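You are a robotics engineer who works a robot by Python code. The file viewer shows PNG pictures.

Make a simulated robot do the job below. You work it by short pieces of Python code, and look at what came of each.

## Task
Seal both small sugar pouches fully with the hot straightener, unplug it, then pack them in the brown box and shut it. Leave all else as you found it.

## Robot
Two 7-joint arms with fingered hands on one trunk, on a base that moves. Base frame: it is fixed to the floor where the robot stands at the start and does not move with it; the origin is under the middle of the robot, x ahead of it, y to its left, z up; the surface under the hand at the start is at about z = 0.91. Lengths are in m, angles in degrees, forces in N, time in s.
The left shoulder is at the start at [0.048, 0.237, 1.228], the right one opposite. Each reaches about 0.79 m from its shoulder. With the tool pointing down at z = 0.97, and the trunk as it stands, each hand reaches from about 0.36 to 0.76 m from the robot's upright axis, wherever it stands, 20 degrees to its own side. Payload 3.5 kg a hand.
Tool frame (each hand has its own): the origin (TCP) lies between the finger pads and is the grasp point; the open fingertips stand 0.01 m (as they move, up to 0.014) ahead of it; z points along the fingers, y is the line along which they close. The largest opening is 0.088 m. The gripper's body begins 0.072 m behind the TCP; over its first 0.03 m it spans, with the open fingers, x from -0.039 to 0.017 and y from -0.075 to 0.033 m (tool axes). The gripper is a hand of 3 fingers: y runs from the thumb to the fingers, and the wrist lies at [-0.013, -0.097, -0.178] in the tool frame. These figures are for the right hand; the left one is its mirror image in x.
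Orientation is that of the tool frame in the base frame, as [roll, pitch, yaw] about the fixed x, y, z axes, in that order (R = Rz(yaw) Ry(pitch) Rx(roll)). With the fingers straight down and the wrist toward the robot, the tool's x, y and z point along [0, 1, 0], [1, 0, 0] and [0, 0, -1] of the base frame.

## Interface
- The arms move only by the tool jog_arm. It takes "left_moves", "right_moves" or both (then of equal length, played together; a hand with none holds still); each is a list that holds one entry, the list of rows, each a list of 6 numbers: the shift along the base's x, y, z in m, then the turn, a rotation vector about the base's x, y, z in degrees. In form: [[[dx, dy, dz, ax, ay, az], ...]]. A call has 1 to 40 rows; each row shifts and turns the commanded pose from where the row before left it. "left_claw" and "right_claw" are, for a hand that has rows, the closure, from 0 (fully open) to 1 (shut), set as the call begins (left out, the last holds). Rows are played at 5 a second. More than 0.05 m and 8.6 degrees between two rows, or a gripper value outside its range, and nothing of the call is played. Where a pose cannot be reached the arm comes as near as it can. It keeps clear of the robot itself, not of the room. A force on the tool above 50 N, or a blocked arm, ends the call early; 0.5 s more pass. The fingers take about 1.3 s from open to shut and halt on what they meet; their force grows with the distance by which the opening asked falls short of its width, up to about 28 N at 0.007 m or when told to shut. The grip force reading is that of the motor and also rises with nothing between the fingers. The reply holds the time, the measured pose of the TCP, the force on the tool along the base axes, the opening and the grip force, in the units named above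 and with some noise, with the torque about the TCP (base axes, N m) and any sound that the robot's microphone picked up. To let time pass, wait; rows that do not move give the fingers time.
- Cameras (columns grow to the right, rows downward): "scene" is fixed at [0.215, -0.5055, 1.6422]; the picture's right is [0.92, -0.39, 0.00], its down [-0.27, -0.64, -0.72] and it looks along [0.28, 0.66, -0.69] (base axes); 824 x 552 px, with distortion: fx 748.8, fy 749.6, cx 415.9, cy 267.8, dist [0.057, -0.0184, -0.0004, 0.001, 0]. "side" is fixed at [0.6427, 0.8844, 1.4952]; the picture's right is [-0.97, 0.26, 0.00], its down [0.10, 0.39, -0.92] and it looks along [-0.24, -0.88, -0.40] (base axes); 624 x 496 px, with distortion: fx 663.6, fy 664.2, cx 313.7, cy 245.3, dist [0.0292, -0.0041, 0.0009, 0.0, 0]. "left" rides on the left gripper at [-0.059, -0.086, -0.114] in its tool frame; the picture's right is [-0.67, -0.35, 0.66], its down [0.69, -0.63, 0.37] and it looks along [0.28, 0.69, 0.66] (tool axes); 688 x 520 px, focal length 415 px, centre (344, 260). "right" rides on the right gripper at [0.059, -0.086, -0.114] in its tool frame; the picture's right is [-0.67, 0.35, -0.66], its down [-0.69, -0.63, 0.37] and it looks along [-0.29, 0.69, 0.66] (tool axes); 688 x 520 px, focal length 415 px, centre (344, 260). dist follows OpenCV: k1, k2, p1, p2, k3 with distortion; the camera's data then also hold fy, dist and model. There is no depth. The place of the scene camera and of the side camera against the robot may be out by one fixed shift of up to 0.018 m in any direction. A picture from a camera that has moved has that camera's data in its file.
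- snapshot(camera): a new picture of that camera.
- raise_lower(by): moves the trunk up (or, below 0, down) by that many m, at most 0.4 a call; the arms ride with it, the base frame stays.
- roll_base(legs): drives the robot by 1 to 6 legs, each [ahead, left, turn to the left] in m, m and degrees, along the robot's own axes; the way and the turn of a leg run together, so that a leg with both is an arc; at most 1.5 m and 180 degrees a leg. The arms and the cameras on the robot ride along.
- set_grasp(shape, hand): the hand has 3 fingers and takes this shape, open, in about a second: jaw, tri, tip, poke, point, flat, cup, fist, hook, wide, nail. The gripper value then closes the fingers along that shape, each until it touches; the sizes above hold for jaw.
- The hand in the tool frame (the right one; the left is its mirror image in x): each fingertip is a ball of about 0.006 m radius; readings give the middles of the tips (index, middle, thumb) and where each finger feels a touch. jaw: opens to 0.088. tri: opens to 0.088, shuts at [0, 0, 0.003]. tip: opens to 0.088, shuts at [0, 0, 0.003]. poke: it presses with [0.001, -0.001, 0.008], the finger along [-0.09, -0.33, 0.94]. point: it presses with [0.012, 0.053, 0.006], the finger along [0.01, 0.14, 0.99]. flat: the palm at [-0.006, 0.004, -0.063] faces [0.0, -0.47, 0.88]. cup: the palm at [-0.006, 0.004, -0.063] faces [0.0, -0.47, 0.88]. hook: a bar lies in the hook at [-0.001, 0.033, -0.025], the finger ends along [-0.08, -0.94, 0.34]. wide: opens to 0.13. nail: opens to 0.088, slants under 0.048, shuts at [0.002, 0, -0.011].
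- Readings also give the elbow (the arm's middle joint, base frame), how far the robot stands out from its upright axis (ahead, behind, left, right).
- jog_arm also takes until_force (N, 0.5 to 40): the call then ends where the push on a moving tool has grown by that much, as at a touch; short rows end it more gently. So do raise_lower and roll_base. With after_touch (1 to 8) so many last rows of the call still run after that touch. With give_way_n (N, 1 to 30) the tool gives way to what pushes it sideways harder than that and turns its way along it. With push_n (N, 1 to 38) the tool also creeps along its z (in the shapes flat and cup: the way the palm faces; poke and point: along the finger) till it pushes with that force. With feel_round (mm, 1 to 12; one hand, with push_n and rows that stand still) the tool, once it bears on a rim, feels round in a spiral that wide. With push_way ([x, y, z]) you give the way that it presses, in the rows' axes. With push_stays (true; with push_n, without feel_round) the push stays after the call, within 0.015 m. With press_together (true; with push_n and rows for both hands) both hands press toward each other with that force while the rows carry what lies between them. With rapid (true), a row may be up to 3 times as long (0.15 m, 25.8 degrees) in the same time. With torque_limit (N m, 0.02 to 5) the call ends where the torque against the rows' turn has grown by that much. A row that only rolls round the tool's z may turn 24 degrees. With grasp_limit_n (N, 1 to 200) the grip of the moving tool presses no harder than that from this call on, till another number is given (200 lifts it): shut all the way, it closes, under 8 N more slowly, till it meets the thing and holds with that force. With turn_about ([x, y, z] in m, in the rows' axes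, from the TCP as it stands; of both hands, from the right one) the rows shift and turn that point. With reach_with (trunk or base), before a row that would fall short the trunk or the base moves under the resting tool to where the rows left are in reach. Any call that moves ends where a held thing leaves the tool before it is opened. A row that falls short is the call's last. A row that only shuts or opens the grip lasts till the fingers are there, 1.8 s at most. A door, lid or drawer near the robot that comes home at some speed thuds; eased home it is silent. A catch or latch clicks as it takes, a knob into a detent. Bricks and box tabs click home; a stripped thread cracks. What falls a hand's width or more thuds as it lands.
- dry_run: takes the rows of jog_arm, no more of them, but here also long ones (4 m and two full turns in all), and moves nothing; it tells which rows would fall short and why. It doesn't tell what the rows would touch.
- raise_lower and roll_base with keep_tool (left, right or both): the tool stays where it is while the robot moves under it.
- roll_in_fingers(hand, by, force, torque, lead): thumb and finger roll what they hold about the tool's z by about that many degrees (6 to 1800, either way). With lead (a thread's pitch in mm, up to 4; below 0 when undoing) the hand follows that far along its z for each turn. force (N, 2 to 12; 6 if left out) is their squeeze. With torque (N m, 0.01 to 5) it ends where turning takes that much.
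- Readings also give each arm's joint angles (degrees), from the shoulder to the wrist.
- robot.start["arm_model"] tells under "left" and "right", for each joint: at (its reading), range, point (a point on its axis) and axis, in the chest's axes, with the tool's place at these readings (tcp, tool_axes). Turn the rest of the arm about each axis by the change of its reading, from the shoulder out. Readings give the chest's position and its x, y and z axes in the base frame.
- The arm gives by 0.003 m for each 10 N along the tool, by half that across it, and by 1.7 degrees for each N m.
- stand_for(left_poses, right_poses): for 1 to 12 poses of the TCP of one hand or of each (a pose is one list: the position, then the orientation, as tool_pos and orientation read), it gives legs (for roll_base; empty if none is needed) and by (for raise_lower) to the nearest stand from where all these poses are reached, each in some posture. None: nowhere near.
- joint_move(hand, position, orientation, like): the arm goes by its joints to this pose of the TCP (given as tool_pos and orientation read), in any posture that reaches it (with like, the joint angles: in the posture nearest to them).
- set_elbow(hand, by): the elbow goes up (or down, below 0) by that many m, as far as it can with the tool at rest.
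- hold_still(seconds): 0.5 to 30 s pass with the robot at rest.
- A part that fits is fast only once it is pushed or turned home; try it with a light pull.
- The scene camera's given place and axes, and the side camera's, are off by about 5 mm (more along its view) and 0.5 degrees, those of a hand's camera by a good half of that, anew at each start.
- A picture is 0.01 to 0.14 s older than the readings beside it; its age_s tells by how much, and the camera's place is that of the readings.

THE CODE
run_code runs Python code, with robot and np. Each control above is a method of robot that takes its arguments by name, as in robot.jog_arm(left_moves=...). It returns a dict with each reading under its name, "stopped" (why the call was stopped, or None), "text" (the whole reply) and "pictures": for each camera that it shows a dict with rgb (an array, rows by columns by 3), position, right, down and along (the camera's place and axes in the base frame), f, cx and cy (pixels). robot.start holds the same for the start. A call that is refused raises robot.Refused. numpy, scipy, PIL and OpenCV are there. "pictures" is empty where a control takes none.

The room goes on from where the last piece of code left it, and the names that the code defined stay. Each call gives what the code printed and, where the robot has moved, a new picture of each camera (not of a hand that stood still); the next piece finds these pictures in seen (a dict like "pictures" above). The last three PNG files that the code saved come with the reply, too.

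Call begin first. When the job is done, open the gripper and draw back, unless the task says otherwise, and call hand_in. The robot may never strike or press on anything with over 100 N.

Request:
begin()

```text
The code runs in /workdir/runs/start0.
clock: 0.0
left_tool_pos: [0.54, 0.1038, 1.1336]
left_orientation: [-179.9, -0.1, 90.0]
left_wrist_force: [-0.3, 0.1, 0.0]
left_torque: [-0.03, 0.03, 0.01]
left_finger_gap: 0.0878
left_grip_force: 0.1
left_shape: jaw
left_fingertips: [[-0.0053, 0.0491, 0.0017], [0.0097, 0.05, 0.0024], [-0.0005, -0.0504, 0.0004]]
left_joint angles: [60.2, -3.0, 2.4, 101.0, 66.3, -164.0, 85.8]
left_elbow: [0.3023, 0.1737, 1.0694]
right_tool_pos: [0.4289, -0.2997, 1.0795]
right_orientation: [-179.9, -0.1, 90.0]
right_wrist_force: [0.1, 0.4, -0.3]
right_torque: [-0.01, -0.02, 0.02]
right_finger_gap: 0.0875
right_grip_force: 0.0
right_shape: jaw
right_fingertips: [[0.0047, 0.0485, 0.0017], [-0.009, 0.0498, 0.0026], [0.0001, -0.0499, 0.0009]]
right_joint angles: [30.0, 64.6, -5.6, 129.9, 95.3, -116.7, 84.5]
right_elbow: [0.1635, -0.4974, 1.1203]
trunk travel left (down, up): [-0.297, 0.158]
robot x, y, heading: [0.0014, 0.0001, -0.1]
stands out: [0.603, 0.23, 0.31, 0.577]
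chest position: [-0.0062, -0.0011, 1.222]
chest axes: [[0.9975, 0.0001, -0.0701], [0.0, 1.0, 0.0013], [0.0701, -0.0013, 0.9975]]
at 0 s; pictures: scene, right, left, side
```

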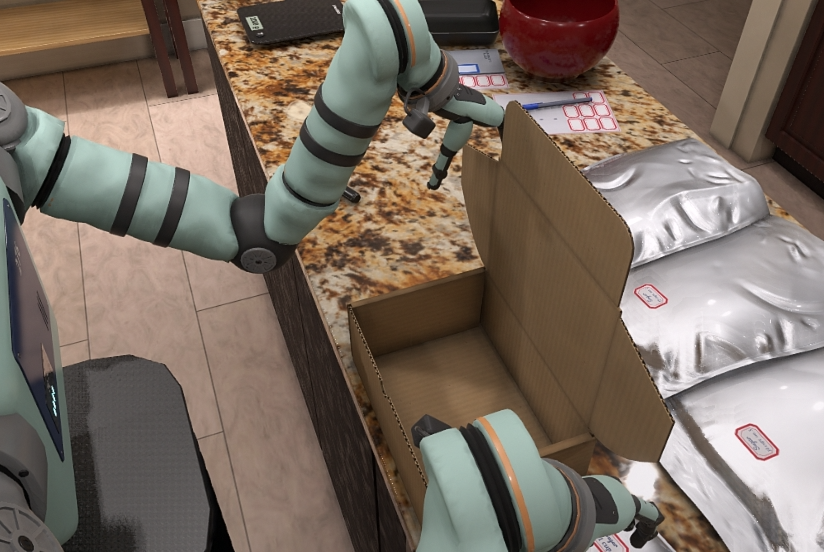

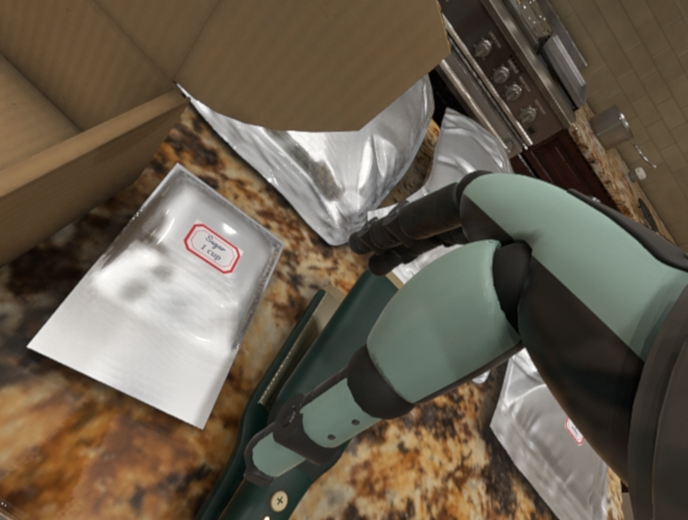

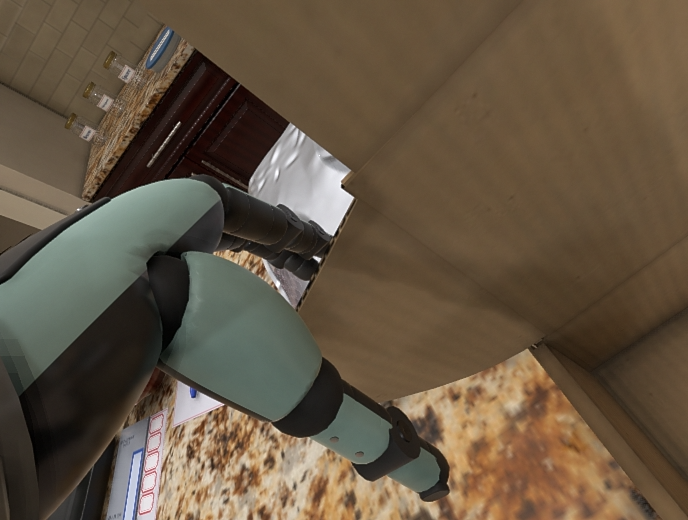

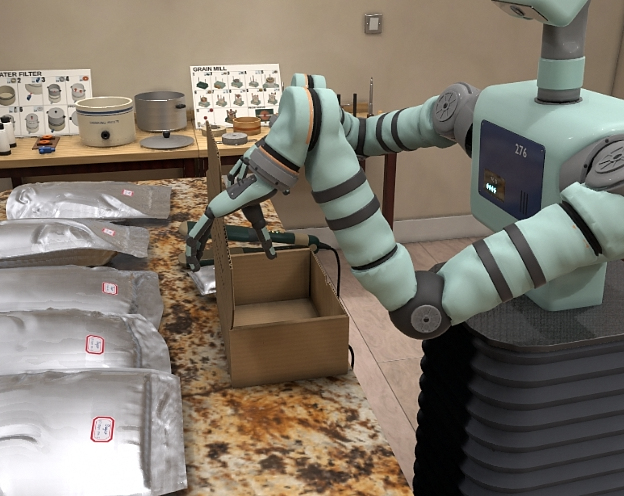

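```python
import cv2, json
from PIL import Image
print(robot.start.keys())
for k,v in robot.start['pictures'].items():
    print(k,{a:(b if a!='rgb' else b.shape) for a,b in v.items()})
print(robot.start['arm_model'])
def save(p,name,box=None,s=2):
    im=Image.fromarray(p['rgb'])
    if box: im=im.crop(box)
    im=im.resize((int(im.width*s),int(im.height*s)),Image.LANCZOS); im.save(name)
P=robot.start['pictures']
save(P['side'],'a.png',(130,130,430,400),4)
save(P['right'],'b.png',None,2)
save(P['scene'],'c.png',None,2)
```

```text
dict_keys(['stopped', 'text', 'clock', 'left_tool_pos', 'left_orientation', 'left_wrist_force', 'left_torque', 'left_finger_gap', 'left_grip_force', 'left_shape', 'left_fingertips', 'left_joint angles', 'left_elbow', 'right_tool_pos', 'right_orientation', 'right_wrist_force', 'right_torque', 'right_finger_gap', 'right_grip_force', 'right_shape', 'right_fingertips', 'right_joint angles', 'right_elbow', 'trunk travel left (down, up)', 'robot x, y, heading', 'stands out', 'chest position', 'chest axes', 'pictures', 'arm_model'])
scene {'position': array([ 0.215 , -0.5055,  1.6422]), 'right': array([ 0.9192, -0.3937,  0.    ]), 'down': array([-0.2735, -0.6386, -0.7193]), 'along': array([ 0.2832,  0.6612, -0.6947]), 'f': 748.8, 'cx': 415.9, 'cy': 267.8, 'fy': 749.6, 'dist': array([ 0.057 , -0.0184, -0.0004,  0.001 ,  0.    ]), 'model': 'radial', 'age_s': 0.022, 'rgb': (552, 824, 3)}
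right {'position': array([ 0.3446, -0.2417,  1.1936]), 'right': array([ 0.3497, -0.6711,  0.6537]), 'down': array([-0.6315, -0.6843, -0.3646]), 'along': array([ 0.6921, -0.2853, -0.6631]), 'f': 415.1, 'cx': 344.0, 'cy': 260.0, 'age_s': 0.047, 'rgb': (520, 688, 3)}
left {'position': array([0.4535, 0.0428, 1.2489]), 'right': array([-0.3491, -0.6683, -0.6569]), 'down': array([-0.6283,  0.687 , -0.3651]), 'along': array([ 0.6953,  0.2852, -0.6597]), 'f': 415.1, 'cx': 344.0, 'cy': 260.0, 'age_s': 0.052, 'rgb': (520, 688, 3)}
side {'position': array([0.6427, 0.8844, 1.4952]), 'right': array([-0.9657,  0.2595,  0.    ]), 'down': array([ 0.104 ,  0.387 , -0.9162]), 'along': array([-0.2378, -0.8848, -0.4007]), 'f': 663.6, 'cx': 313.7, 'cy': 245.3, 'fy': 664.2, 'dist': array([ 0.0292, -0.0041,  0.0009,  0.    ,  0.    ]), 'model': 'radial', 'age_s': 0.045, 'rgb': (496, 624, 3)}
{'left': {'at': [60.24, -2.99, 2.43, 100.95, 66.26, -163.96, 85.77], 'range': [[-66.0, 170.0], [-23.0, 147.0], [-147.0, 147.0], [2.0, 144.0], [-164.0, 164.0], [-164.0, 164.0], [-172.0, 172.0]], 'point': [[0.0368, 0.1746, 0.0008], [0.0541, 0.239, 0.0104], [0.1278, 0.2216, -0.0388], [0.3145, 0.1748, -0.1296], [0.3717, 0.1521, -0.056], [0.4382, 0.1182, 0.1235], [0.4744, 0.1181, 0.0821]], 'axis': [[0.0007, -0.9557, -0.2943], [0.4943, -0.2555, 0.8309], [-0.8162, 0.1927, 0.5448], [-0.2781, -0.9574, -0.078], [-0.3422, 0.1747, -0.9232], [-0.9795, -0.0641, -0.1908], [-0.6575, 0.0011, 0.7535]], 'slides': [False, False, False, False, False, False, False], 'tcp': [0.5476, 0.1053, -0.0469], 'tool_axes': [[0.0, 1.0, -0.0014], [0.9974, 0.0001, 0.0716], [0.0716, -0.0014, -0.9974]]}, 'right': {'at': [30.03, 64.6, -5.64, 129.88, 95.29, -116.72, 84.49], 'range': [[-66.0, 170.0], [-23.0, 147.0], [-147.0, 147.0], [2.0, 144.0],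 [-164.0, 164.0], [-164.0, 164.0], [-172.0, 172.0]], 'point': [[0.0368, -0.1715, 0.0013], [0.0467, -0.2381, 0.0039], [0.0774, -0.3173, -0.0268], [0.1749, -0.4966, -0.087], [0.2421, -0.4475, -0.0393], [0.3335, -0.3094, 0.0626], [0.3696, -0.3095, 0.0211]], 'axis': [[-0.0008, -0.955, 0.2967], [-0.8645, -0.1484, -0.4801], [0.3395, -0.8769, -0.3402], [-0.2838, -0.4404, 0.8518], [0.4705, 0.7101, 0.5238], [0.9784, -0.0834, 0.189], [0.6568, -0.0013, -0.7541]], 'slides': [False, False, False, False, False, False, False], 'tcp': [0.4427, -0.297, -0.108], 'tool_axes': [[0.0005, 1.0, -0.0013], [0.9975, -0.0004, 0.0707], [0.0707, -0.0014, -0.9975]]}}
at 0 s; pictures: a.png, b.png, c.png
```

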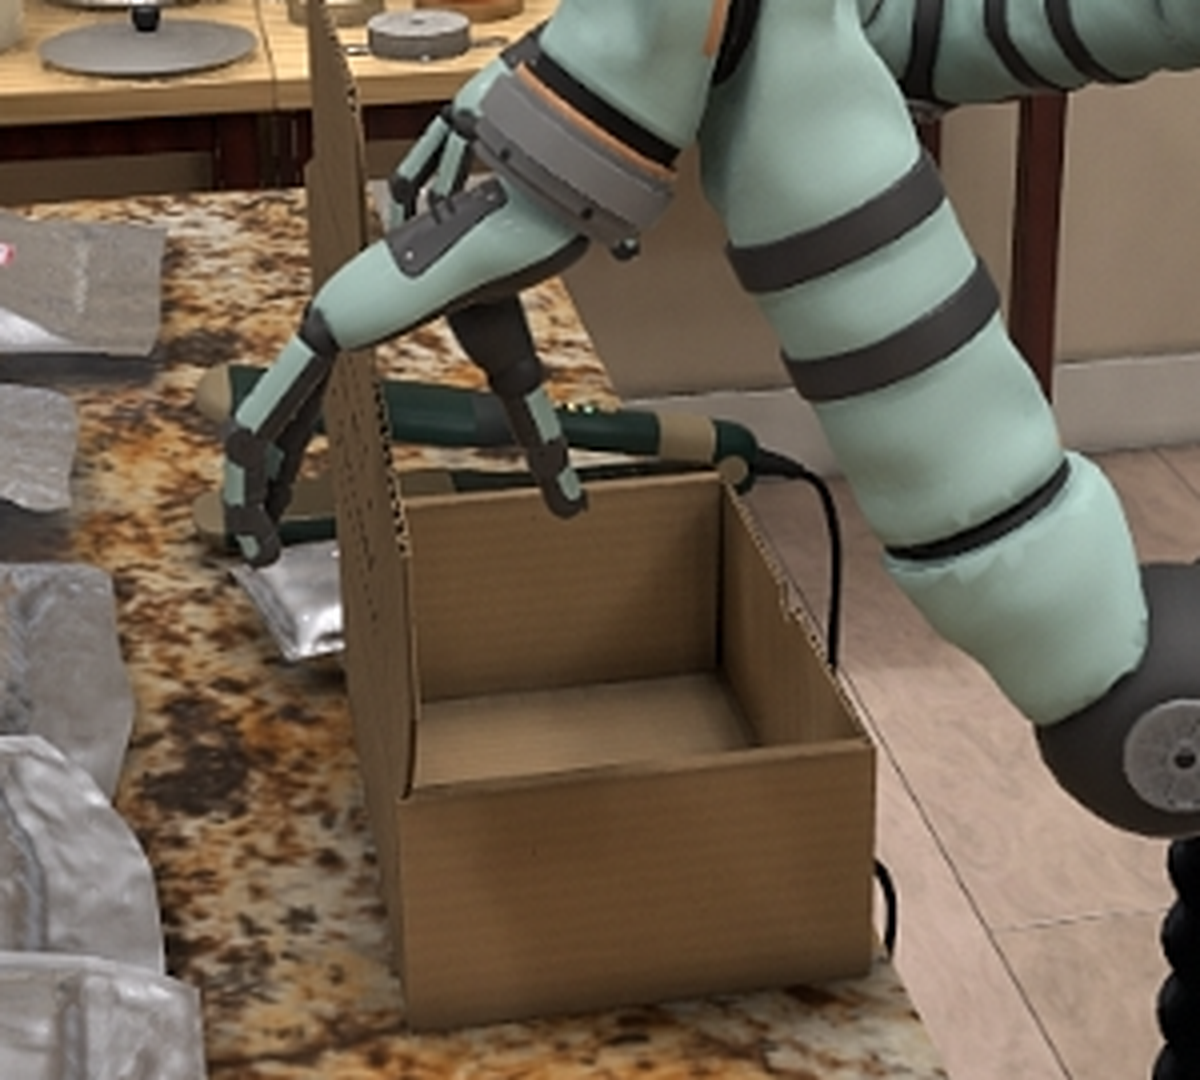

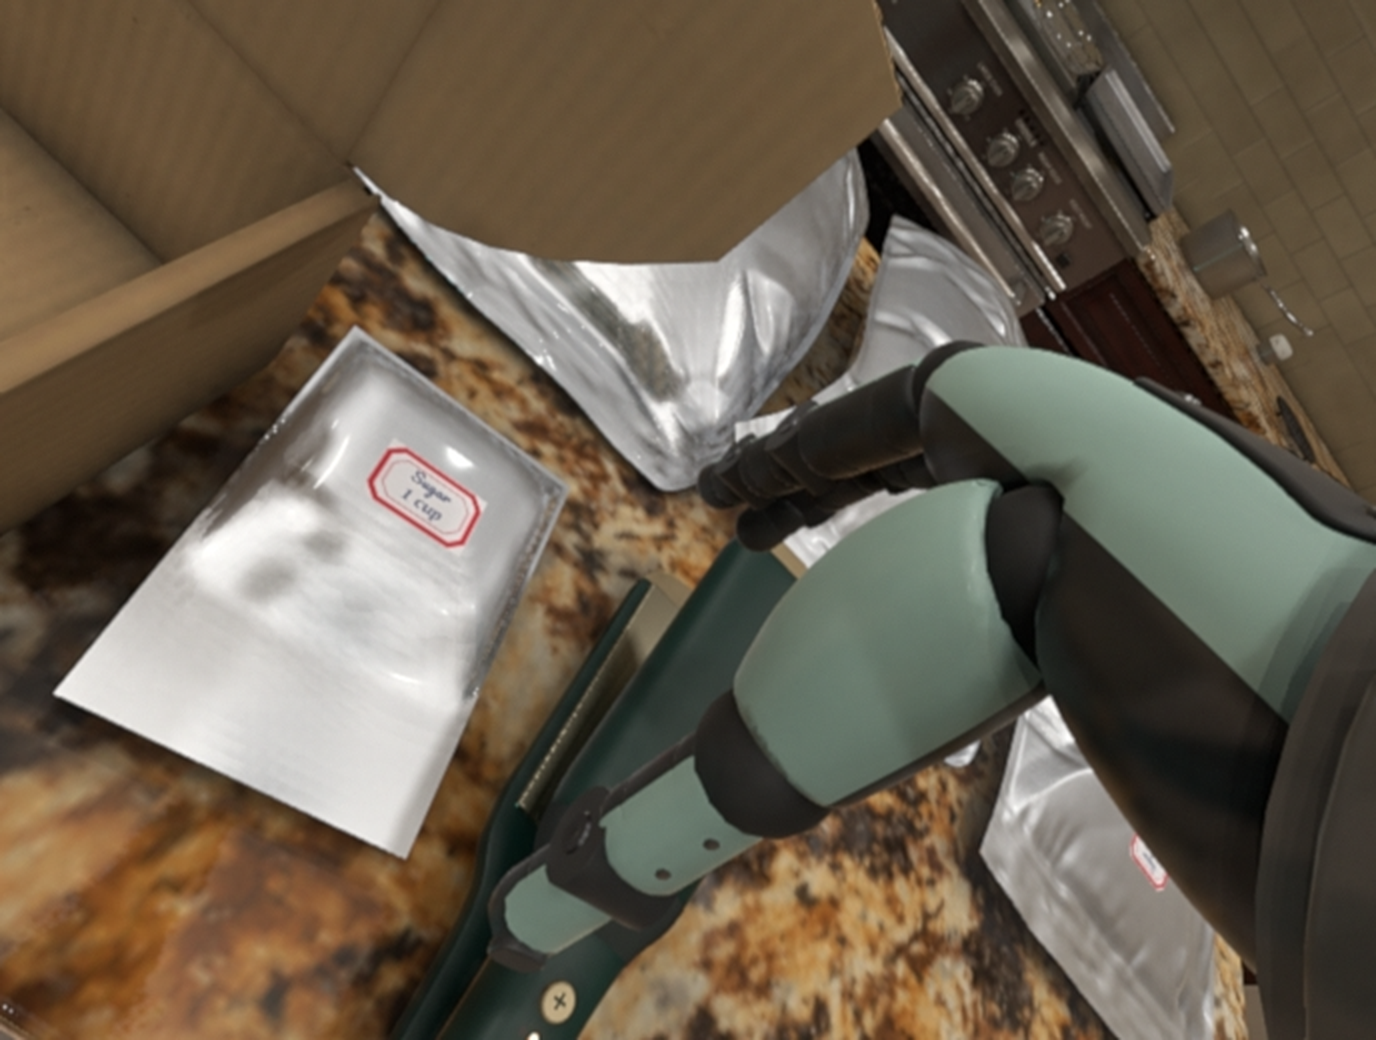

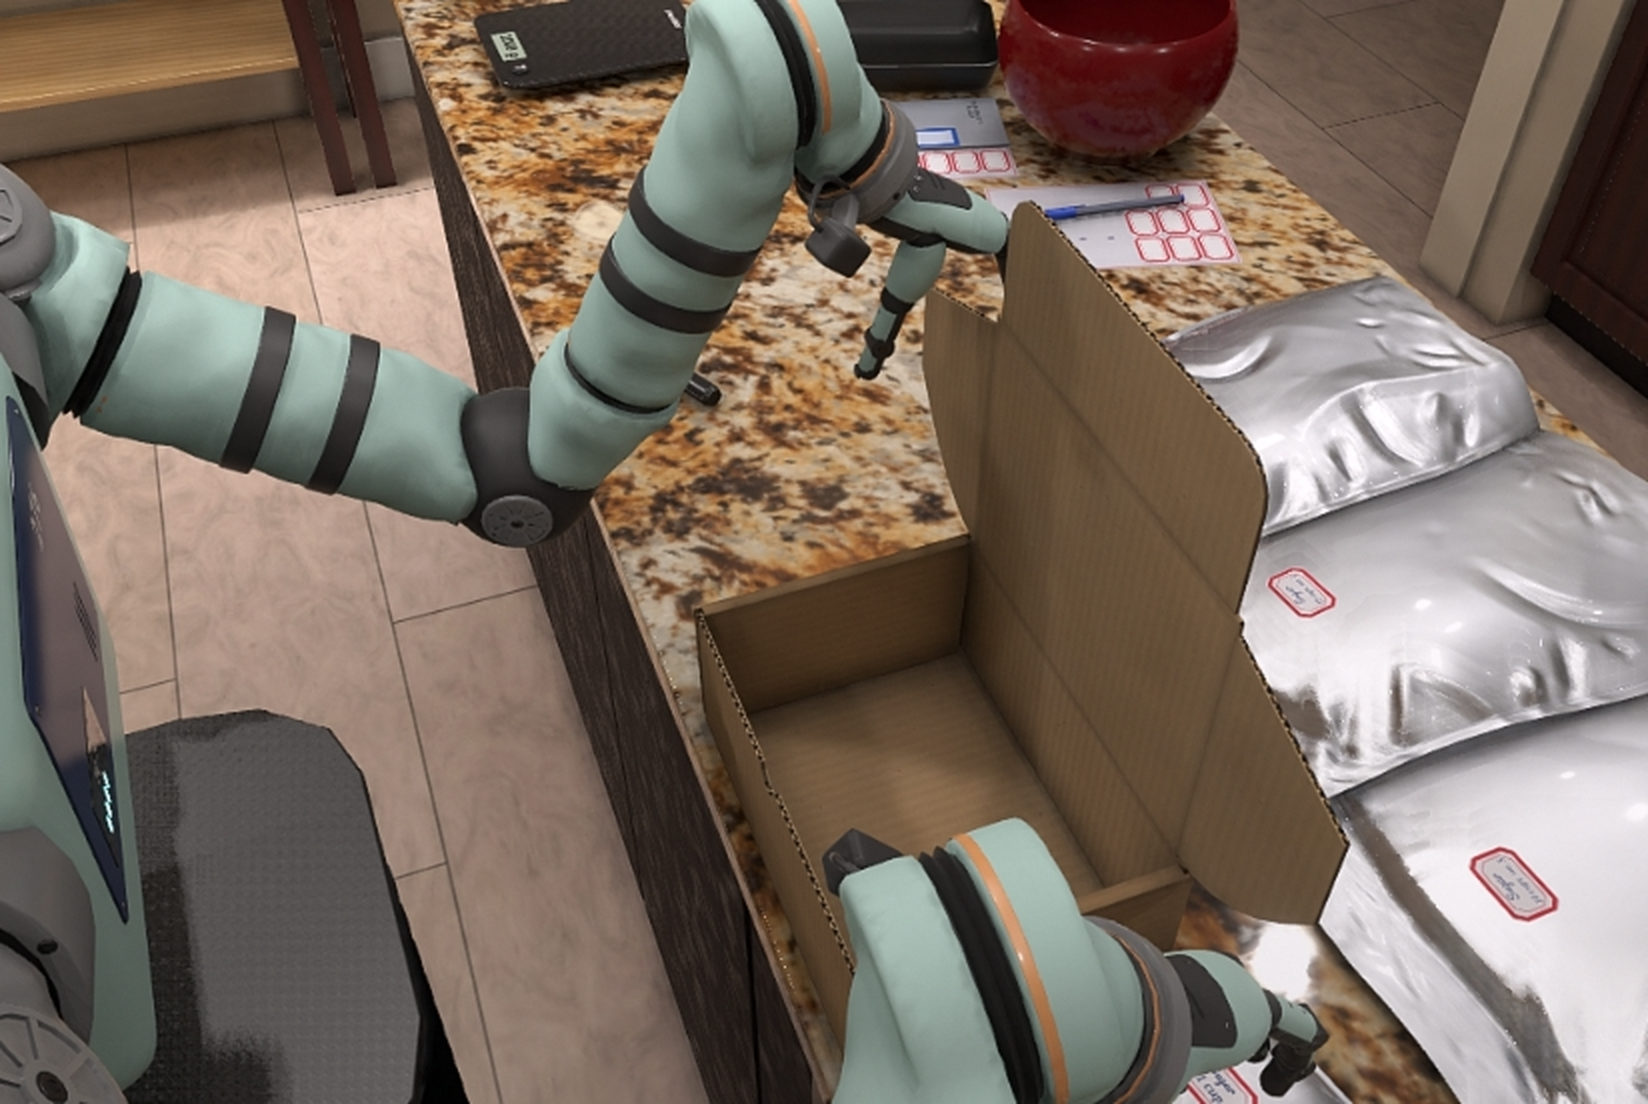

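```python
from scipy.spatial.transform import Rotation as Ro
np.set_printoptions(precision=4,suppress=True,linewidth=150)
S=dict(robot.start)
def upd(r):
    for k,v in r.items():
        if k!='pictures': S[k]=v
    return r
def pos(h): return np.array(S[h+'_tool_pos'],float)
def rot(h): return Ro.from_euler('xyz',S[h+'_orientation'],degrees=True).as_matrix()
def eul(R): return Ro.from_matrix(R).as_euler('xyz',degrees=True)
def Rv(v): return Ro.from_rotvec(np.array(v,float),degrees=True).as_matrix()
R0=np.array([[0,1,0],[1,0,0],[0,0,-1.]])
def ray(p,u,v):
    fy=p.get('fy',p['f'])
    if 'dist' in p and p['dist'] is not None:
        K=np.array([[p['f'],0,p['cx']],[0,fy,p['cy']],[0,0,1]])
        x,y=cv2.undistortPoints(np.array([[[u,v]]],float),K,np.array(p['dist'],float))[0,0]
    else: x,y=(u-p['cx'])/p['f'],(v-p['cy'])/fy
    d=np.array(p['right'])*x+np.array(p['down'])*y+np.array(p['along'])
    return np.array(p['position'],float),d/np.linalg.norm(d)
def onz(p,u,v,z=0.91):
    o,d=ray(p,u,v); return o+d*(z-o[2])/d[2]
def onpl(p,u,v,pt,n):
    o,d=ray(p,u,v); n=np.array(n,float); return o+d*((np.array(pt)-o)@n)/(d@n)
def proj(p,X):
    X=np.atleast_2d(np.array(X,float))-np.array(p['position'])
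    c=np.stack([X@np.array(p['right']),X@np.array(p['down']),X@np.array(p['along'])],1)
    x=c[:,0]/c[:,2]; y=c[:,1]/c[:,2]
    if 'dist' in p and p['dist'] is not None:
        k1,k2,p1,p2,k3=p['dist']; r2=x*x+y*y; f=1+k1*r2+k2*r2*r2+k3*r2**3
        x,y=x*f+2*p1*x*y+p2*(r2+2*x*x),y*f+p1*(r2+2*y*y)+2*p2*x*y
    return np.stack([x*p['f']+p['cx'],y*p.get('fy',p['f'])+p['cy']],1)
def tri(*obs):
    A=np.zeros((3,3));b=np.zeros(3);L=[]
    for p,u,v in obs:
        o,d=ray(p,u,v);M=np.eye(3)-np.outer(d,d);A+=M;b+=M@o;L.append((o,M))
    X=np.linalg.solve(A,b)
    return X,[round(float(np.linalg.norm(M@(X-o))),4) for o,M in L]
def rows_to(h,p=None,R=None,step=0.03,ang=6,p0=None,R_0=None,n=None):
    p0=pos(h) if p0 is None else p0; Ra=rot(h) if R_0 is None else R_0
    dp=np.zeros(3) if p is None else np.array(p,float)-p0
    rv=np.zeros(3) if R is None else Ro.from_matrix(R@Ra.T).as_rotvec(degrees=True)
    if n is None: n=int(max(1,np.ceil(np.linalg.norm(dp)/step),np.ceil(np.linalg.norm(rv)/ang)))
    return [list(map(float,np.r_[dp,rv]/n)) for _ in range(n)]
def st(h,r=None):
    print(h,'pos',pos(h),'ori',S[h+'_orientation'],'F',S[h+'_wrist_force'],'T',S[h+'_torque'],'gap',S[h+'_finger_gap'],'grip',S[h+'_grip_force'],'t',S['clock'],'stop',S.get('stopped'))
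def jog(h,rows,claw=None,quiet=False,**kw):
    a={h+'_moves':[rows]}
    if claw is not None: a[h+'_claw']=claw
    r=upd(robot.jog_arm(**a,**kw))
    if not quiet: st(h)
    return r
def go(h,p=None,R=None,step=0.03,ang=6,claw=None,quiet=False,**kw):
    rows=rows_to(h,p,R,step,ang)
    while rows:
        r=jog(h,rows[:40],claw,quiet,**kw); rows=rows[40:]
        if r['stopped']: break
    return r
def dry(h,p=None,R=None):
    r=robot.dry_run(**{h+'_moves':[rows_to(h,p,R,0.05,8)[:40]]}); print(r['text']); return r
def snap(c):
    r=robot.snapshot(camera=c); return r['pictures'][c]
r=go('right',pos('right')+[-0.03,-0.06,0.17])
print(r['text'])
```

```text
right pos [ 0.3976 -0.3597  1.2502] ori [-179.9, -0.1, 90.0] F [0.7, -0.5, 0.3] T [0.02, -0.01, 0.01] gap 0.0876 grip 0.1 t 2.5 stop None
clock: 2.5
left_tool_pos: [0.5396, 0.1036, 1.1336]
left_orientation: [-179.9, -0.1, 90.0]
left_wrist_force: [0.6, 0.3, -0.6]
left_torque: [-0.02, 0.01, -0.01]
left_finger_gap: 0.0878
left_grip_force: 0.0
left_shape: jaw
left_fingertips: [[-0.0053, 0.0491, 0.0017], [0.0097, 0.05, 0.0024], [-0.0005, -0.0504, 0.0004]]
left_joint angles: [60.5, -3.3, 2.8, 100.9, 66.3, -164.6, 85.9]
left_elbow: [0.2949, 0.1744, 1.0725]
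right_tool_pos: [0.3976, -0.3597, 1.2502]
right_orientation: [-179.9, -0.1, 90.0]
right_wrist_force: [0.7, -0.5, 0.3]
right_torque: [0.02, -0.01, 0.01]
right_finger_gap: 0.0876
right_grip_force: 0.1
right_shape: jaw
right_fingertips: [[0.0047, 0.0485, 0.0017], [-0.009, 0.0498, 0.0026], [0.0001, -0.0499, 0.0009]]
right_joint angles: [43.0, 89.1, 5.2, 117.4, 129.4, -120.8, 80.1]
right_elbow: [0.1293, -0.5274, 1.2566]
right joints allow a turn about the tool's z of: [60.0, -70.0]
trunk travel left (down, up): [-0.297, 0.158]
robot x, y, heading: [0.0014, 0.0001, -0.1]
stands out: [0.603, 0.23, 0.31, 0.598]
chest position: [-0.0076, -0.0015, 1.2202]
chest axes: [[0.9975, 0.0001, -0.0707], [0.0, 1.0, 0.0014], [0.0707, -0.0014, 0.9975]]
at 3 s; pictures: scene, right, side
```

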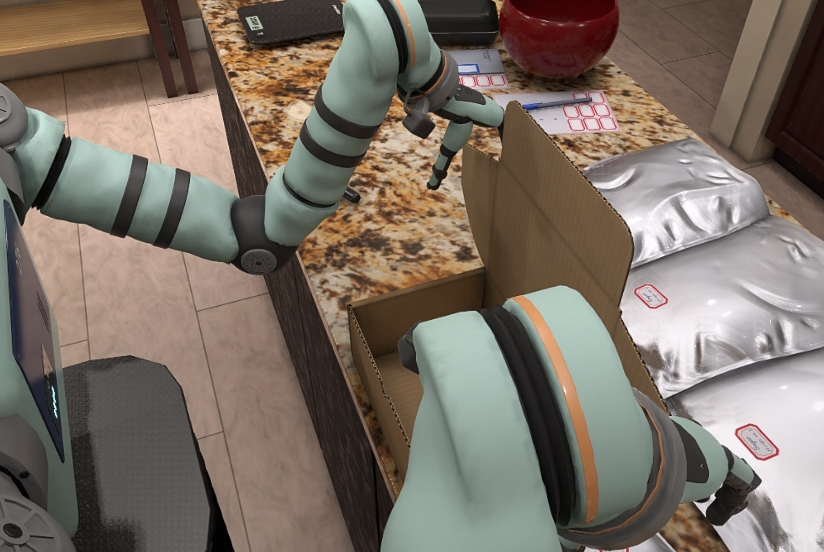

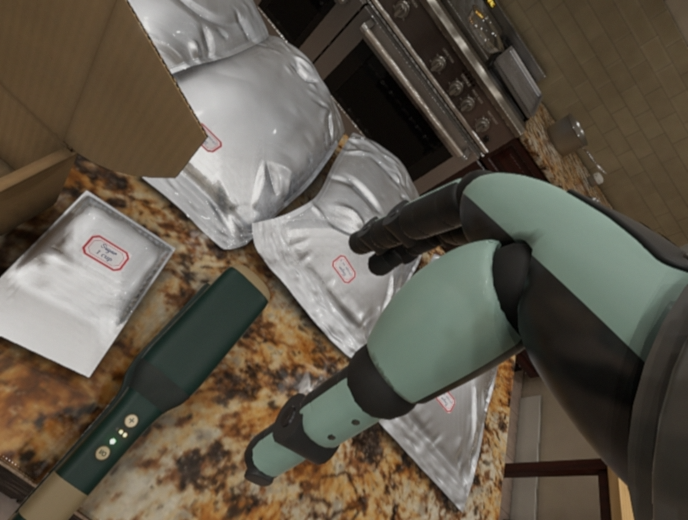

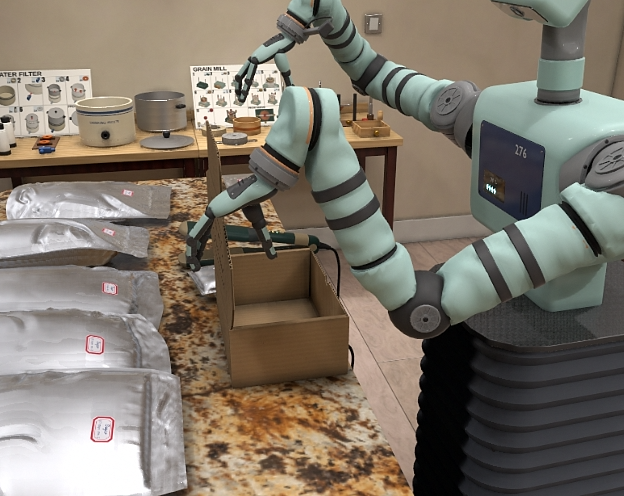

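```python
pics={}
pics['r0']=robot.start['pictures']['right']; pics['r1']=seen['right']
CAM={}
for h in ['left','right']:
    p=robot.start['pictures'][h]; R=Ro.from_euler('xyz',robot.start[h+'_orientation'],degrees=True).as_matrix()
    CAM[h]=(R.T@(p['position']-np.array(robot.start[h+'_tool_pos'])),R.T@np.stack([p['right'],p['down'],p['along']],1))
print(CAM)
def look_pose(h,cpos,target,uv=(200,260),Rref=None,spin=0):
    Rref=rot(h) if Rref is None else Rref
    c,M=CAM[h]; d=M@np.array([(uv[0]-344)/415.1,(uv[1]-260)/415.1,1]); d=Rref@d/np.linalg.norm(d)
    w=np.array(target,float)-np.array(cpos,float); w/=np.linalg.norm(w)
    ax=np.cross(d,w); a=np.arctan2(np.linalg.norm(ax),d@w)
    R=Ro.from_rotvec(ax/(np.linalg.norm(ax)+1e-9)*a).as_matrix()@Rref
    R=Rv(w*spin)@R
    return np.array(cpos)-R@c,R
for uv in [(305,383),(250,285),(40,510),(85,192),(175,250),(90,376)]:
    print(uv,onz(pics['r1'],*uv))
p,R=look_pose('right',[0.40,-0.50,1.33],[0.42,-0.50,0.91],(200,260))
print(p,eul(R)); dry('right',p,R)
```

```text
{'left': (array([-0.0608, -0.0867, -0.1153]), array([[-0.6694,  0.6864,  0.284 ],
       [-0.348 , -0.6277,  0.6965],
       [ 0.6563,  0.3674,  0.659 ]])), 'right': (array([ 0.0582, -0.0845, -0.1139]), array([[-0.67  , -0.6849, -0.2865],
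       [ 0.3486, -0.6309,  0.6933],
       [-0.6555,  0.3645,  0.6614]]))}
(305, 383) [ 0.5707 -0.534   0.91  ]
(250, 285) [ 0.6266 -0.3973  0.91  ]
(40, 510) [ 0.3317 -0.3709  0.91  ]
(85, 192) [ 0.5726 -0.1918  0.91  ]
(175, 250) [ 0.592 -0.3    0.91 ]
(90, 376) [ 0.4307 -0.3279  0.91  ]
[ 0.4155 -0.551   1.1863] [-149.9498   -2.9621   89.3257]
every row is in reach
right fingertips at the last pose, as now bent (base frame): [[0.459, -0.545, 1.161], [0.459, -0.558, 1.159], [0.373, -0.551, 1.211]]
at 3 s; pictures: scene, side
```

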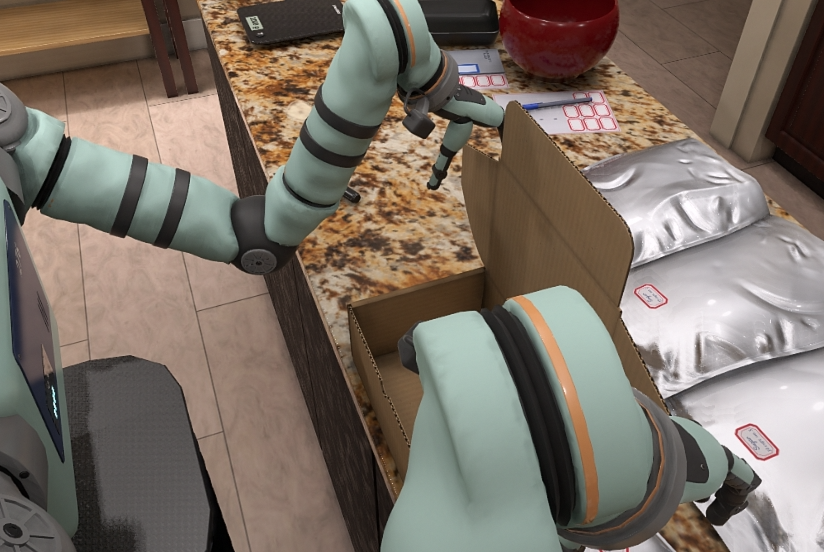

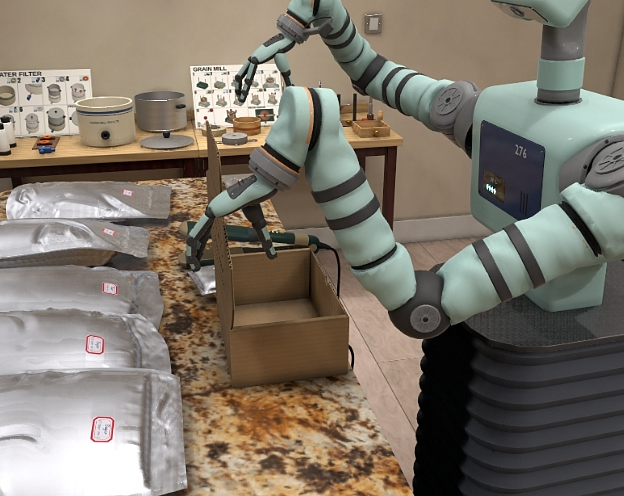

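```python
go('right',p,R)
pics['r2']=snap('right'); save(pics['r2'],'a.png',None,2)
```

```text
right pos [ 0.4177 -0.5516  1.1872] ori [-149.8, -3.1, 89.4] F [-0.2, -0.1, 0.5] T [0.02, -0.01, -0.02] gap 0.0876 grip 0.1 t 4.6 stop None
at 5 s; pictures: scene, right, side, a.png
```

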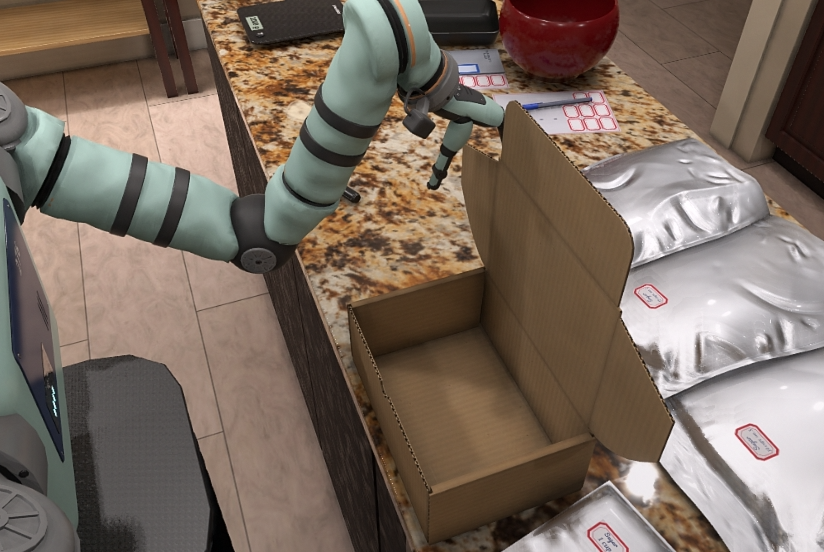

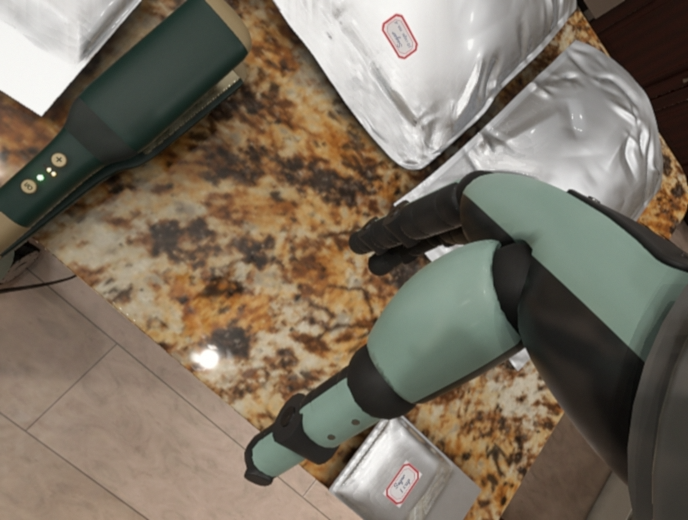

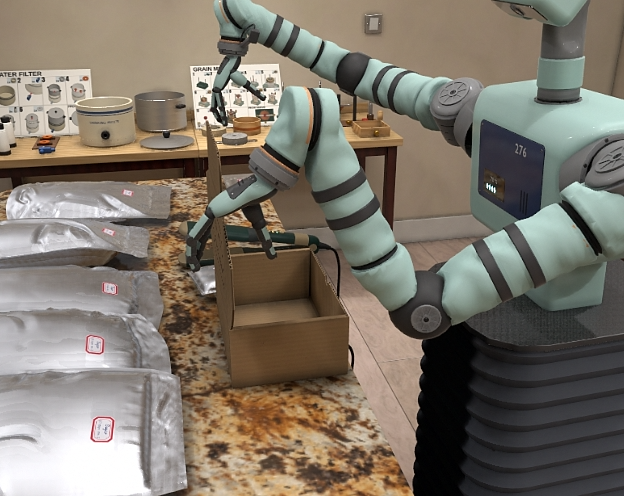

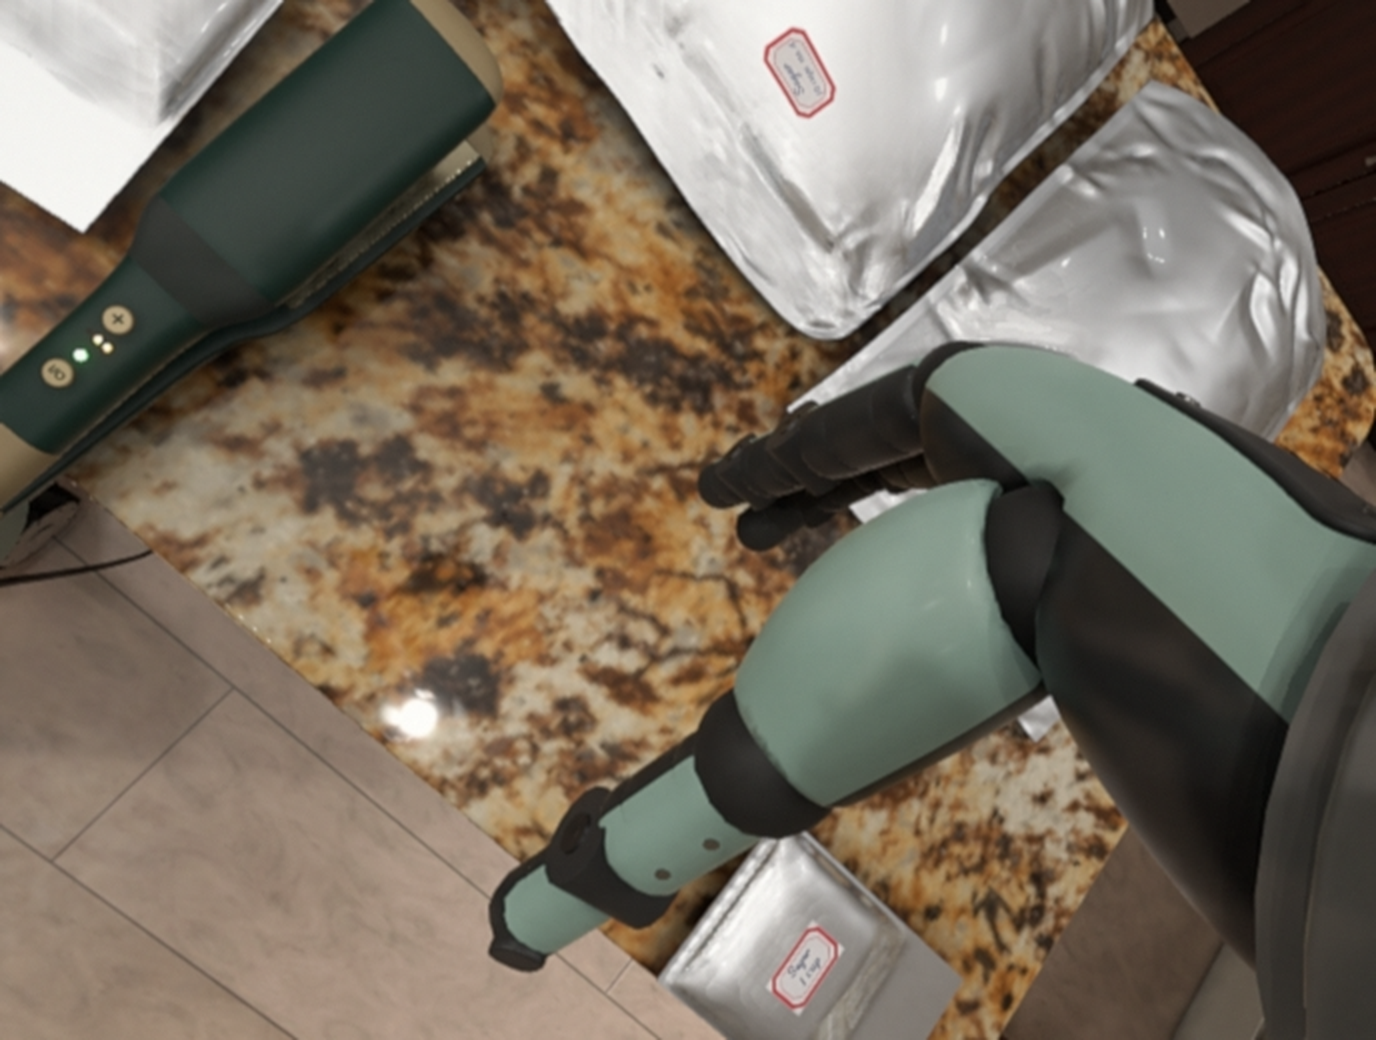

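```python
p=pics['r2']
for n,uv in dict(p2a=(330,490),p2b=(395,415),p2c=(480,488),edge1=(40,243),edge2=(300,463),end1=(500,520),end2=(565,412),p1=(42,116)).items(): print(n,onz(p,*uv))
print('plus',tri((pics['r1'],131,421),(pics['r2'],58.5,159.5),(pics['r0'],279,501)))
print('IO',tri((pics['r1'],103,453),(pics['r2'],28.5,186)))
print('p1 corner',tri((pics['r1'],90,376),(pics['r2'],42,116),(pics['r0'],203,429)))
print('p1 corner',tri((pics['r1'],175,250),(pics['r0'],284,245)))
print('p1 corner',tri((pics['r1'],87,191),(pics['r0'],178,163)))
p,R=look_pose('right',[0.36,-0.66,1.25],[0.42,-0.80,0.91],(220,260))
print(p,eul(R)); dry('right',p,R)
```

```text
p2a [ 0.3295 -0.7569  0.91  ]
p2b [ 0.432  -0.7682  0.91  ]
p2c [ 0.434  -0.9211  0.91  ]
edge1 [ 0.3429 -0.3939  0.91  ]
edge2 [ 0.3322 -0.7107  0.91  ]
end1 [ 0.421  -0.9724  0.91  ]
end2 [ 0.5833 -0.9753  0.91  ]
p1 [ 0.4236 -0.3199  0.91  ]
plus (array([ 0.4055, -0.374 ,  0.9698]), [0.0004, 0.0013, 0.0011])
IO (array([ 0.3768, -0.3731,  0.9643]), [0.0008, 0.0008])
p1 corner (array([ 0.4244, -0.3274,  0.93  ]), [0.0013, 0.0021, 0.0008])
p1 corner (array([ 0.5803, -0.2999,  0.9292]), [0.0002, 0.0002])
p1 corner (array([ 0.5619, -0.1974,  0.9328]), [0.0002, 0.0002])
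[ 0.3859 -0.7577  1.1348] [-155.8312   17.1231   87.2766]
every row is in reach
right fingertips at the last pose, as now bent (base frame): [[0.429, -0.76, 1.113], [0.429, -0.774, 1.116], [0.339, -0.748, 1.154]]
at 5 s; pictures: scene, side
```

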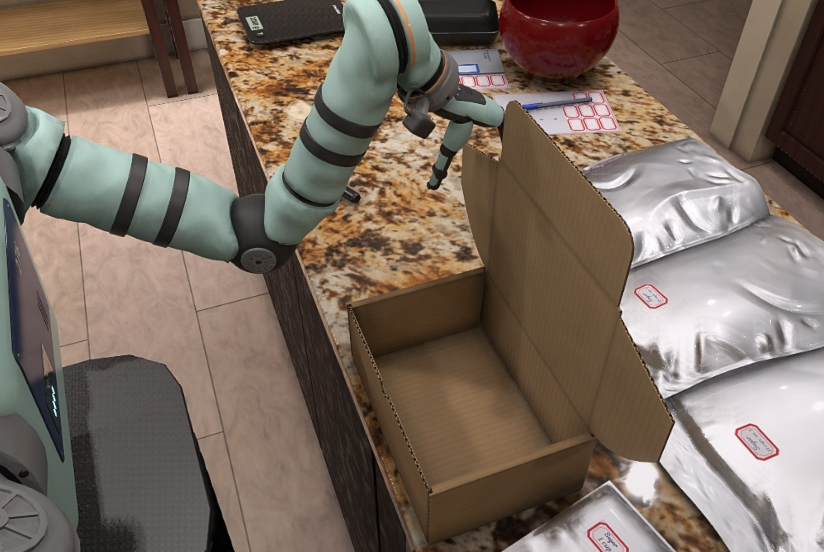

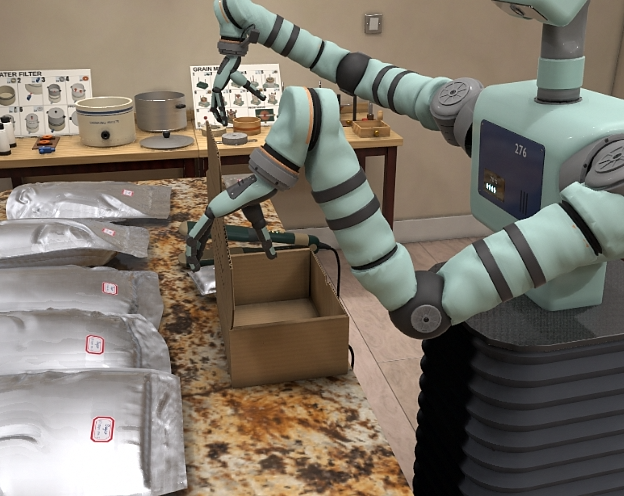

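```python
go('right',p,R)
pics['r3']=snap('right'); save(pics['r3'],'a.png',None,2)
```

```text
right pos [ 0.3853 -0.7564  1.1341] ori [-155.7, 17.3, 87.2] F [0.0, 0.6, -0.5] T [-0.02, -0.02, -0.01] gap 0.0876 grip 0.1 t 7.3 stop None
at 7 s; pictures: scene, right, side, a.png
```

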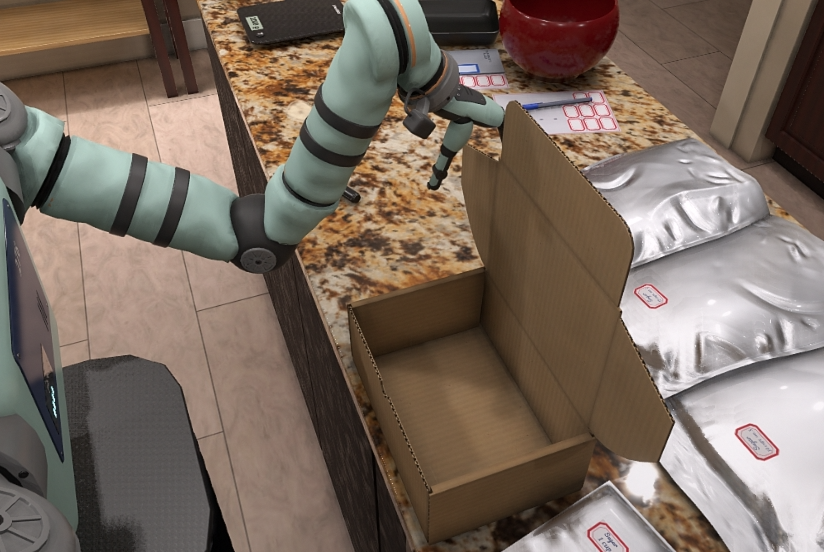

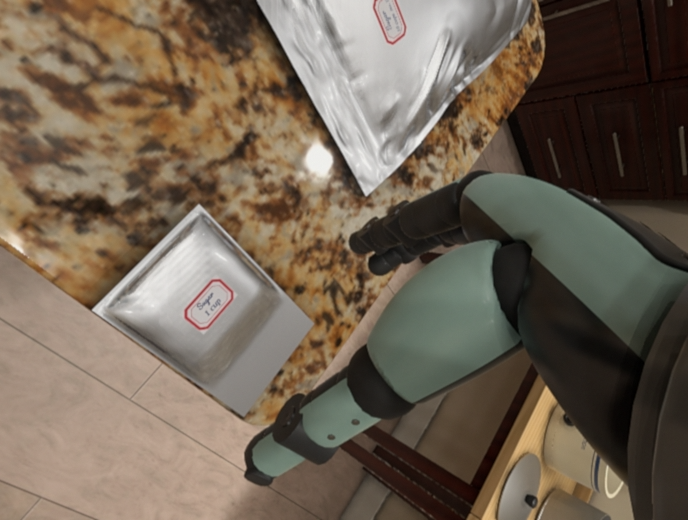

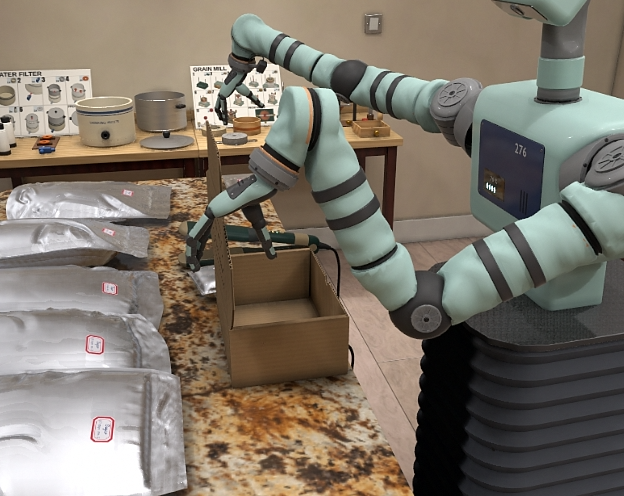

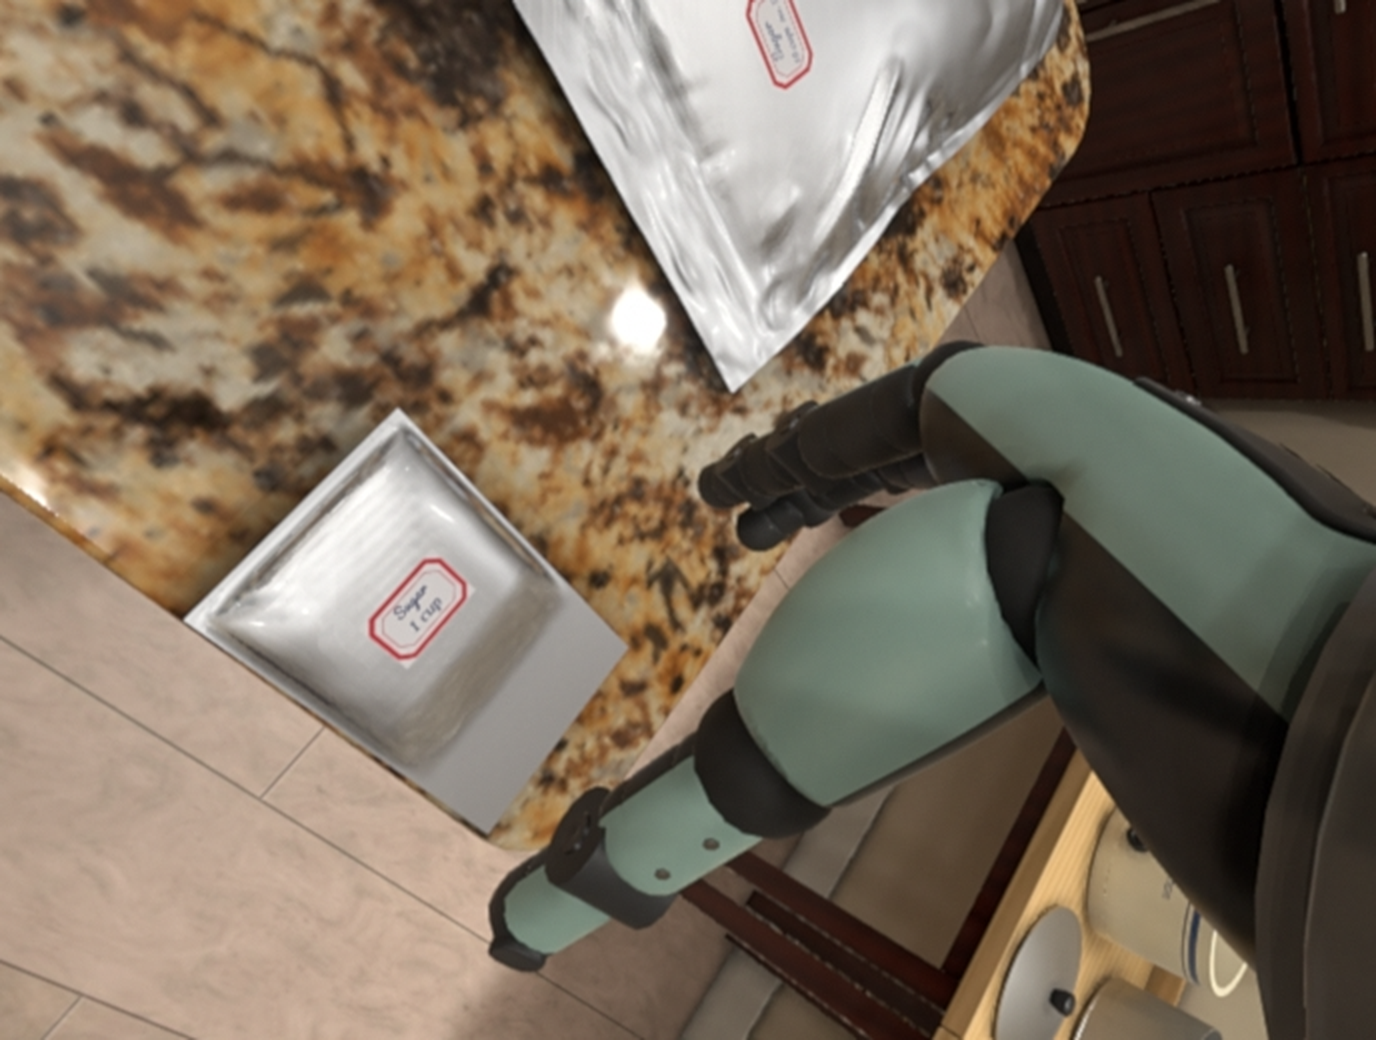

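```python
print(tri((pics['r2'],330,490),(pics['r3'],92,311)))
print(tri((pics['r2'],481,489),(pics['r3'],314,324)))
print(tri((pics['r2'],402,484),(pics['r3'],209,304.5)))
for uv in [(92,311),(199,204),(314,324),(244,417)]: print(onz(pics['r3'],*uv,0.93))
go('right',[0.40,-0.60,1.16],R0)
# look toward +y
for spin in [0]:
  for Rref in [Rv([0,0,50])@R0,Rv([0,0,80])@R0]:
    p,R=look_pose('right',[0.38,-0.66,1.13],[0.45,-0.37,0.94],(230,230),Rref)
    print(p,eul(R)); dry('right',p,R)
```

```text
(array([ 0.3318, -0.7462,  0.9273]), [0.0006, 0.0006])
(array([ 0.4337, -0.916 ,  0.9178]), [0.0006, 0.0006])
(array([ 0.382 , -0.8036,  0.9395]), [0.0005, 0.0005])
[ 0.3314 -0.7453  0.93  ]
[ 0.4362 -0.7477  0.93  ]
[ 0.4315 -0.907   0.93  ]
[ 0.3274 -0.9046  0.93  ]
right pos [ 0.4018 -0.6018  1.1609] ori [179.6, 0.4, 89.9] F [0.4, -0.4, -0.1] T [0.02, 0.0, -0.01] gap 0.0876 grip 0.1 t 9.0 stop None
[ 0.452  -0.5628  1.0359] [161.3601 -16.5035 159.2084]
right hand would fall short: row 8, 9 (row 8: the arm is stretched; short by 0.012 m and 6.0 degrees; no clear posture reaches the last pose from here; it does with the base 0.071 m ahead and -0.071 to the left; it does with the tool turned by [-13.0, -26.0, -9.0] degrees about the base axes; with reach_with the robot looks for a place from which the rows are in reach)
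right fingertips at the last pose, as now bent (base frame): [[0.466, -0.517, 1.051], [0.479, -0.52, 1.046], [0.429, -0.603, 1.02]]
[ 0.458  -0.5543  1.051 ] [160.8733   0.8919 170.4621]
right hand would fall short: row 10, 11 (row 10: the arm is stretched; short by 0.003 m and 2.0 degrees; the last pose is in reach with the trunk moved by -0.1 m; with reach_with the robot looks for a place from which the rows are in reach)
right fingertips at the last pose, as now bent (base frame): [[0.459, -0.505, 1.066], [0.473, -0.506, 1.065], [0.449, -0.599, 1.034]]
at 9 s; pictures: scene, right, side
```

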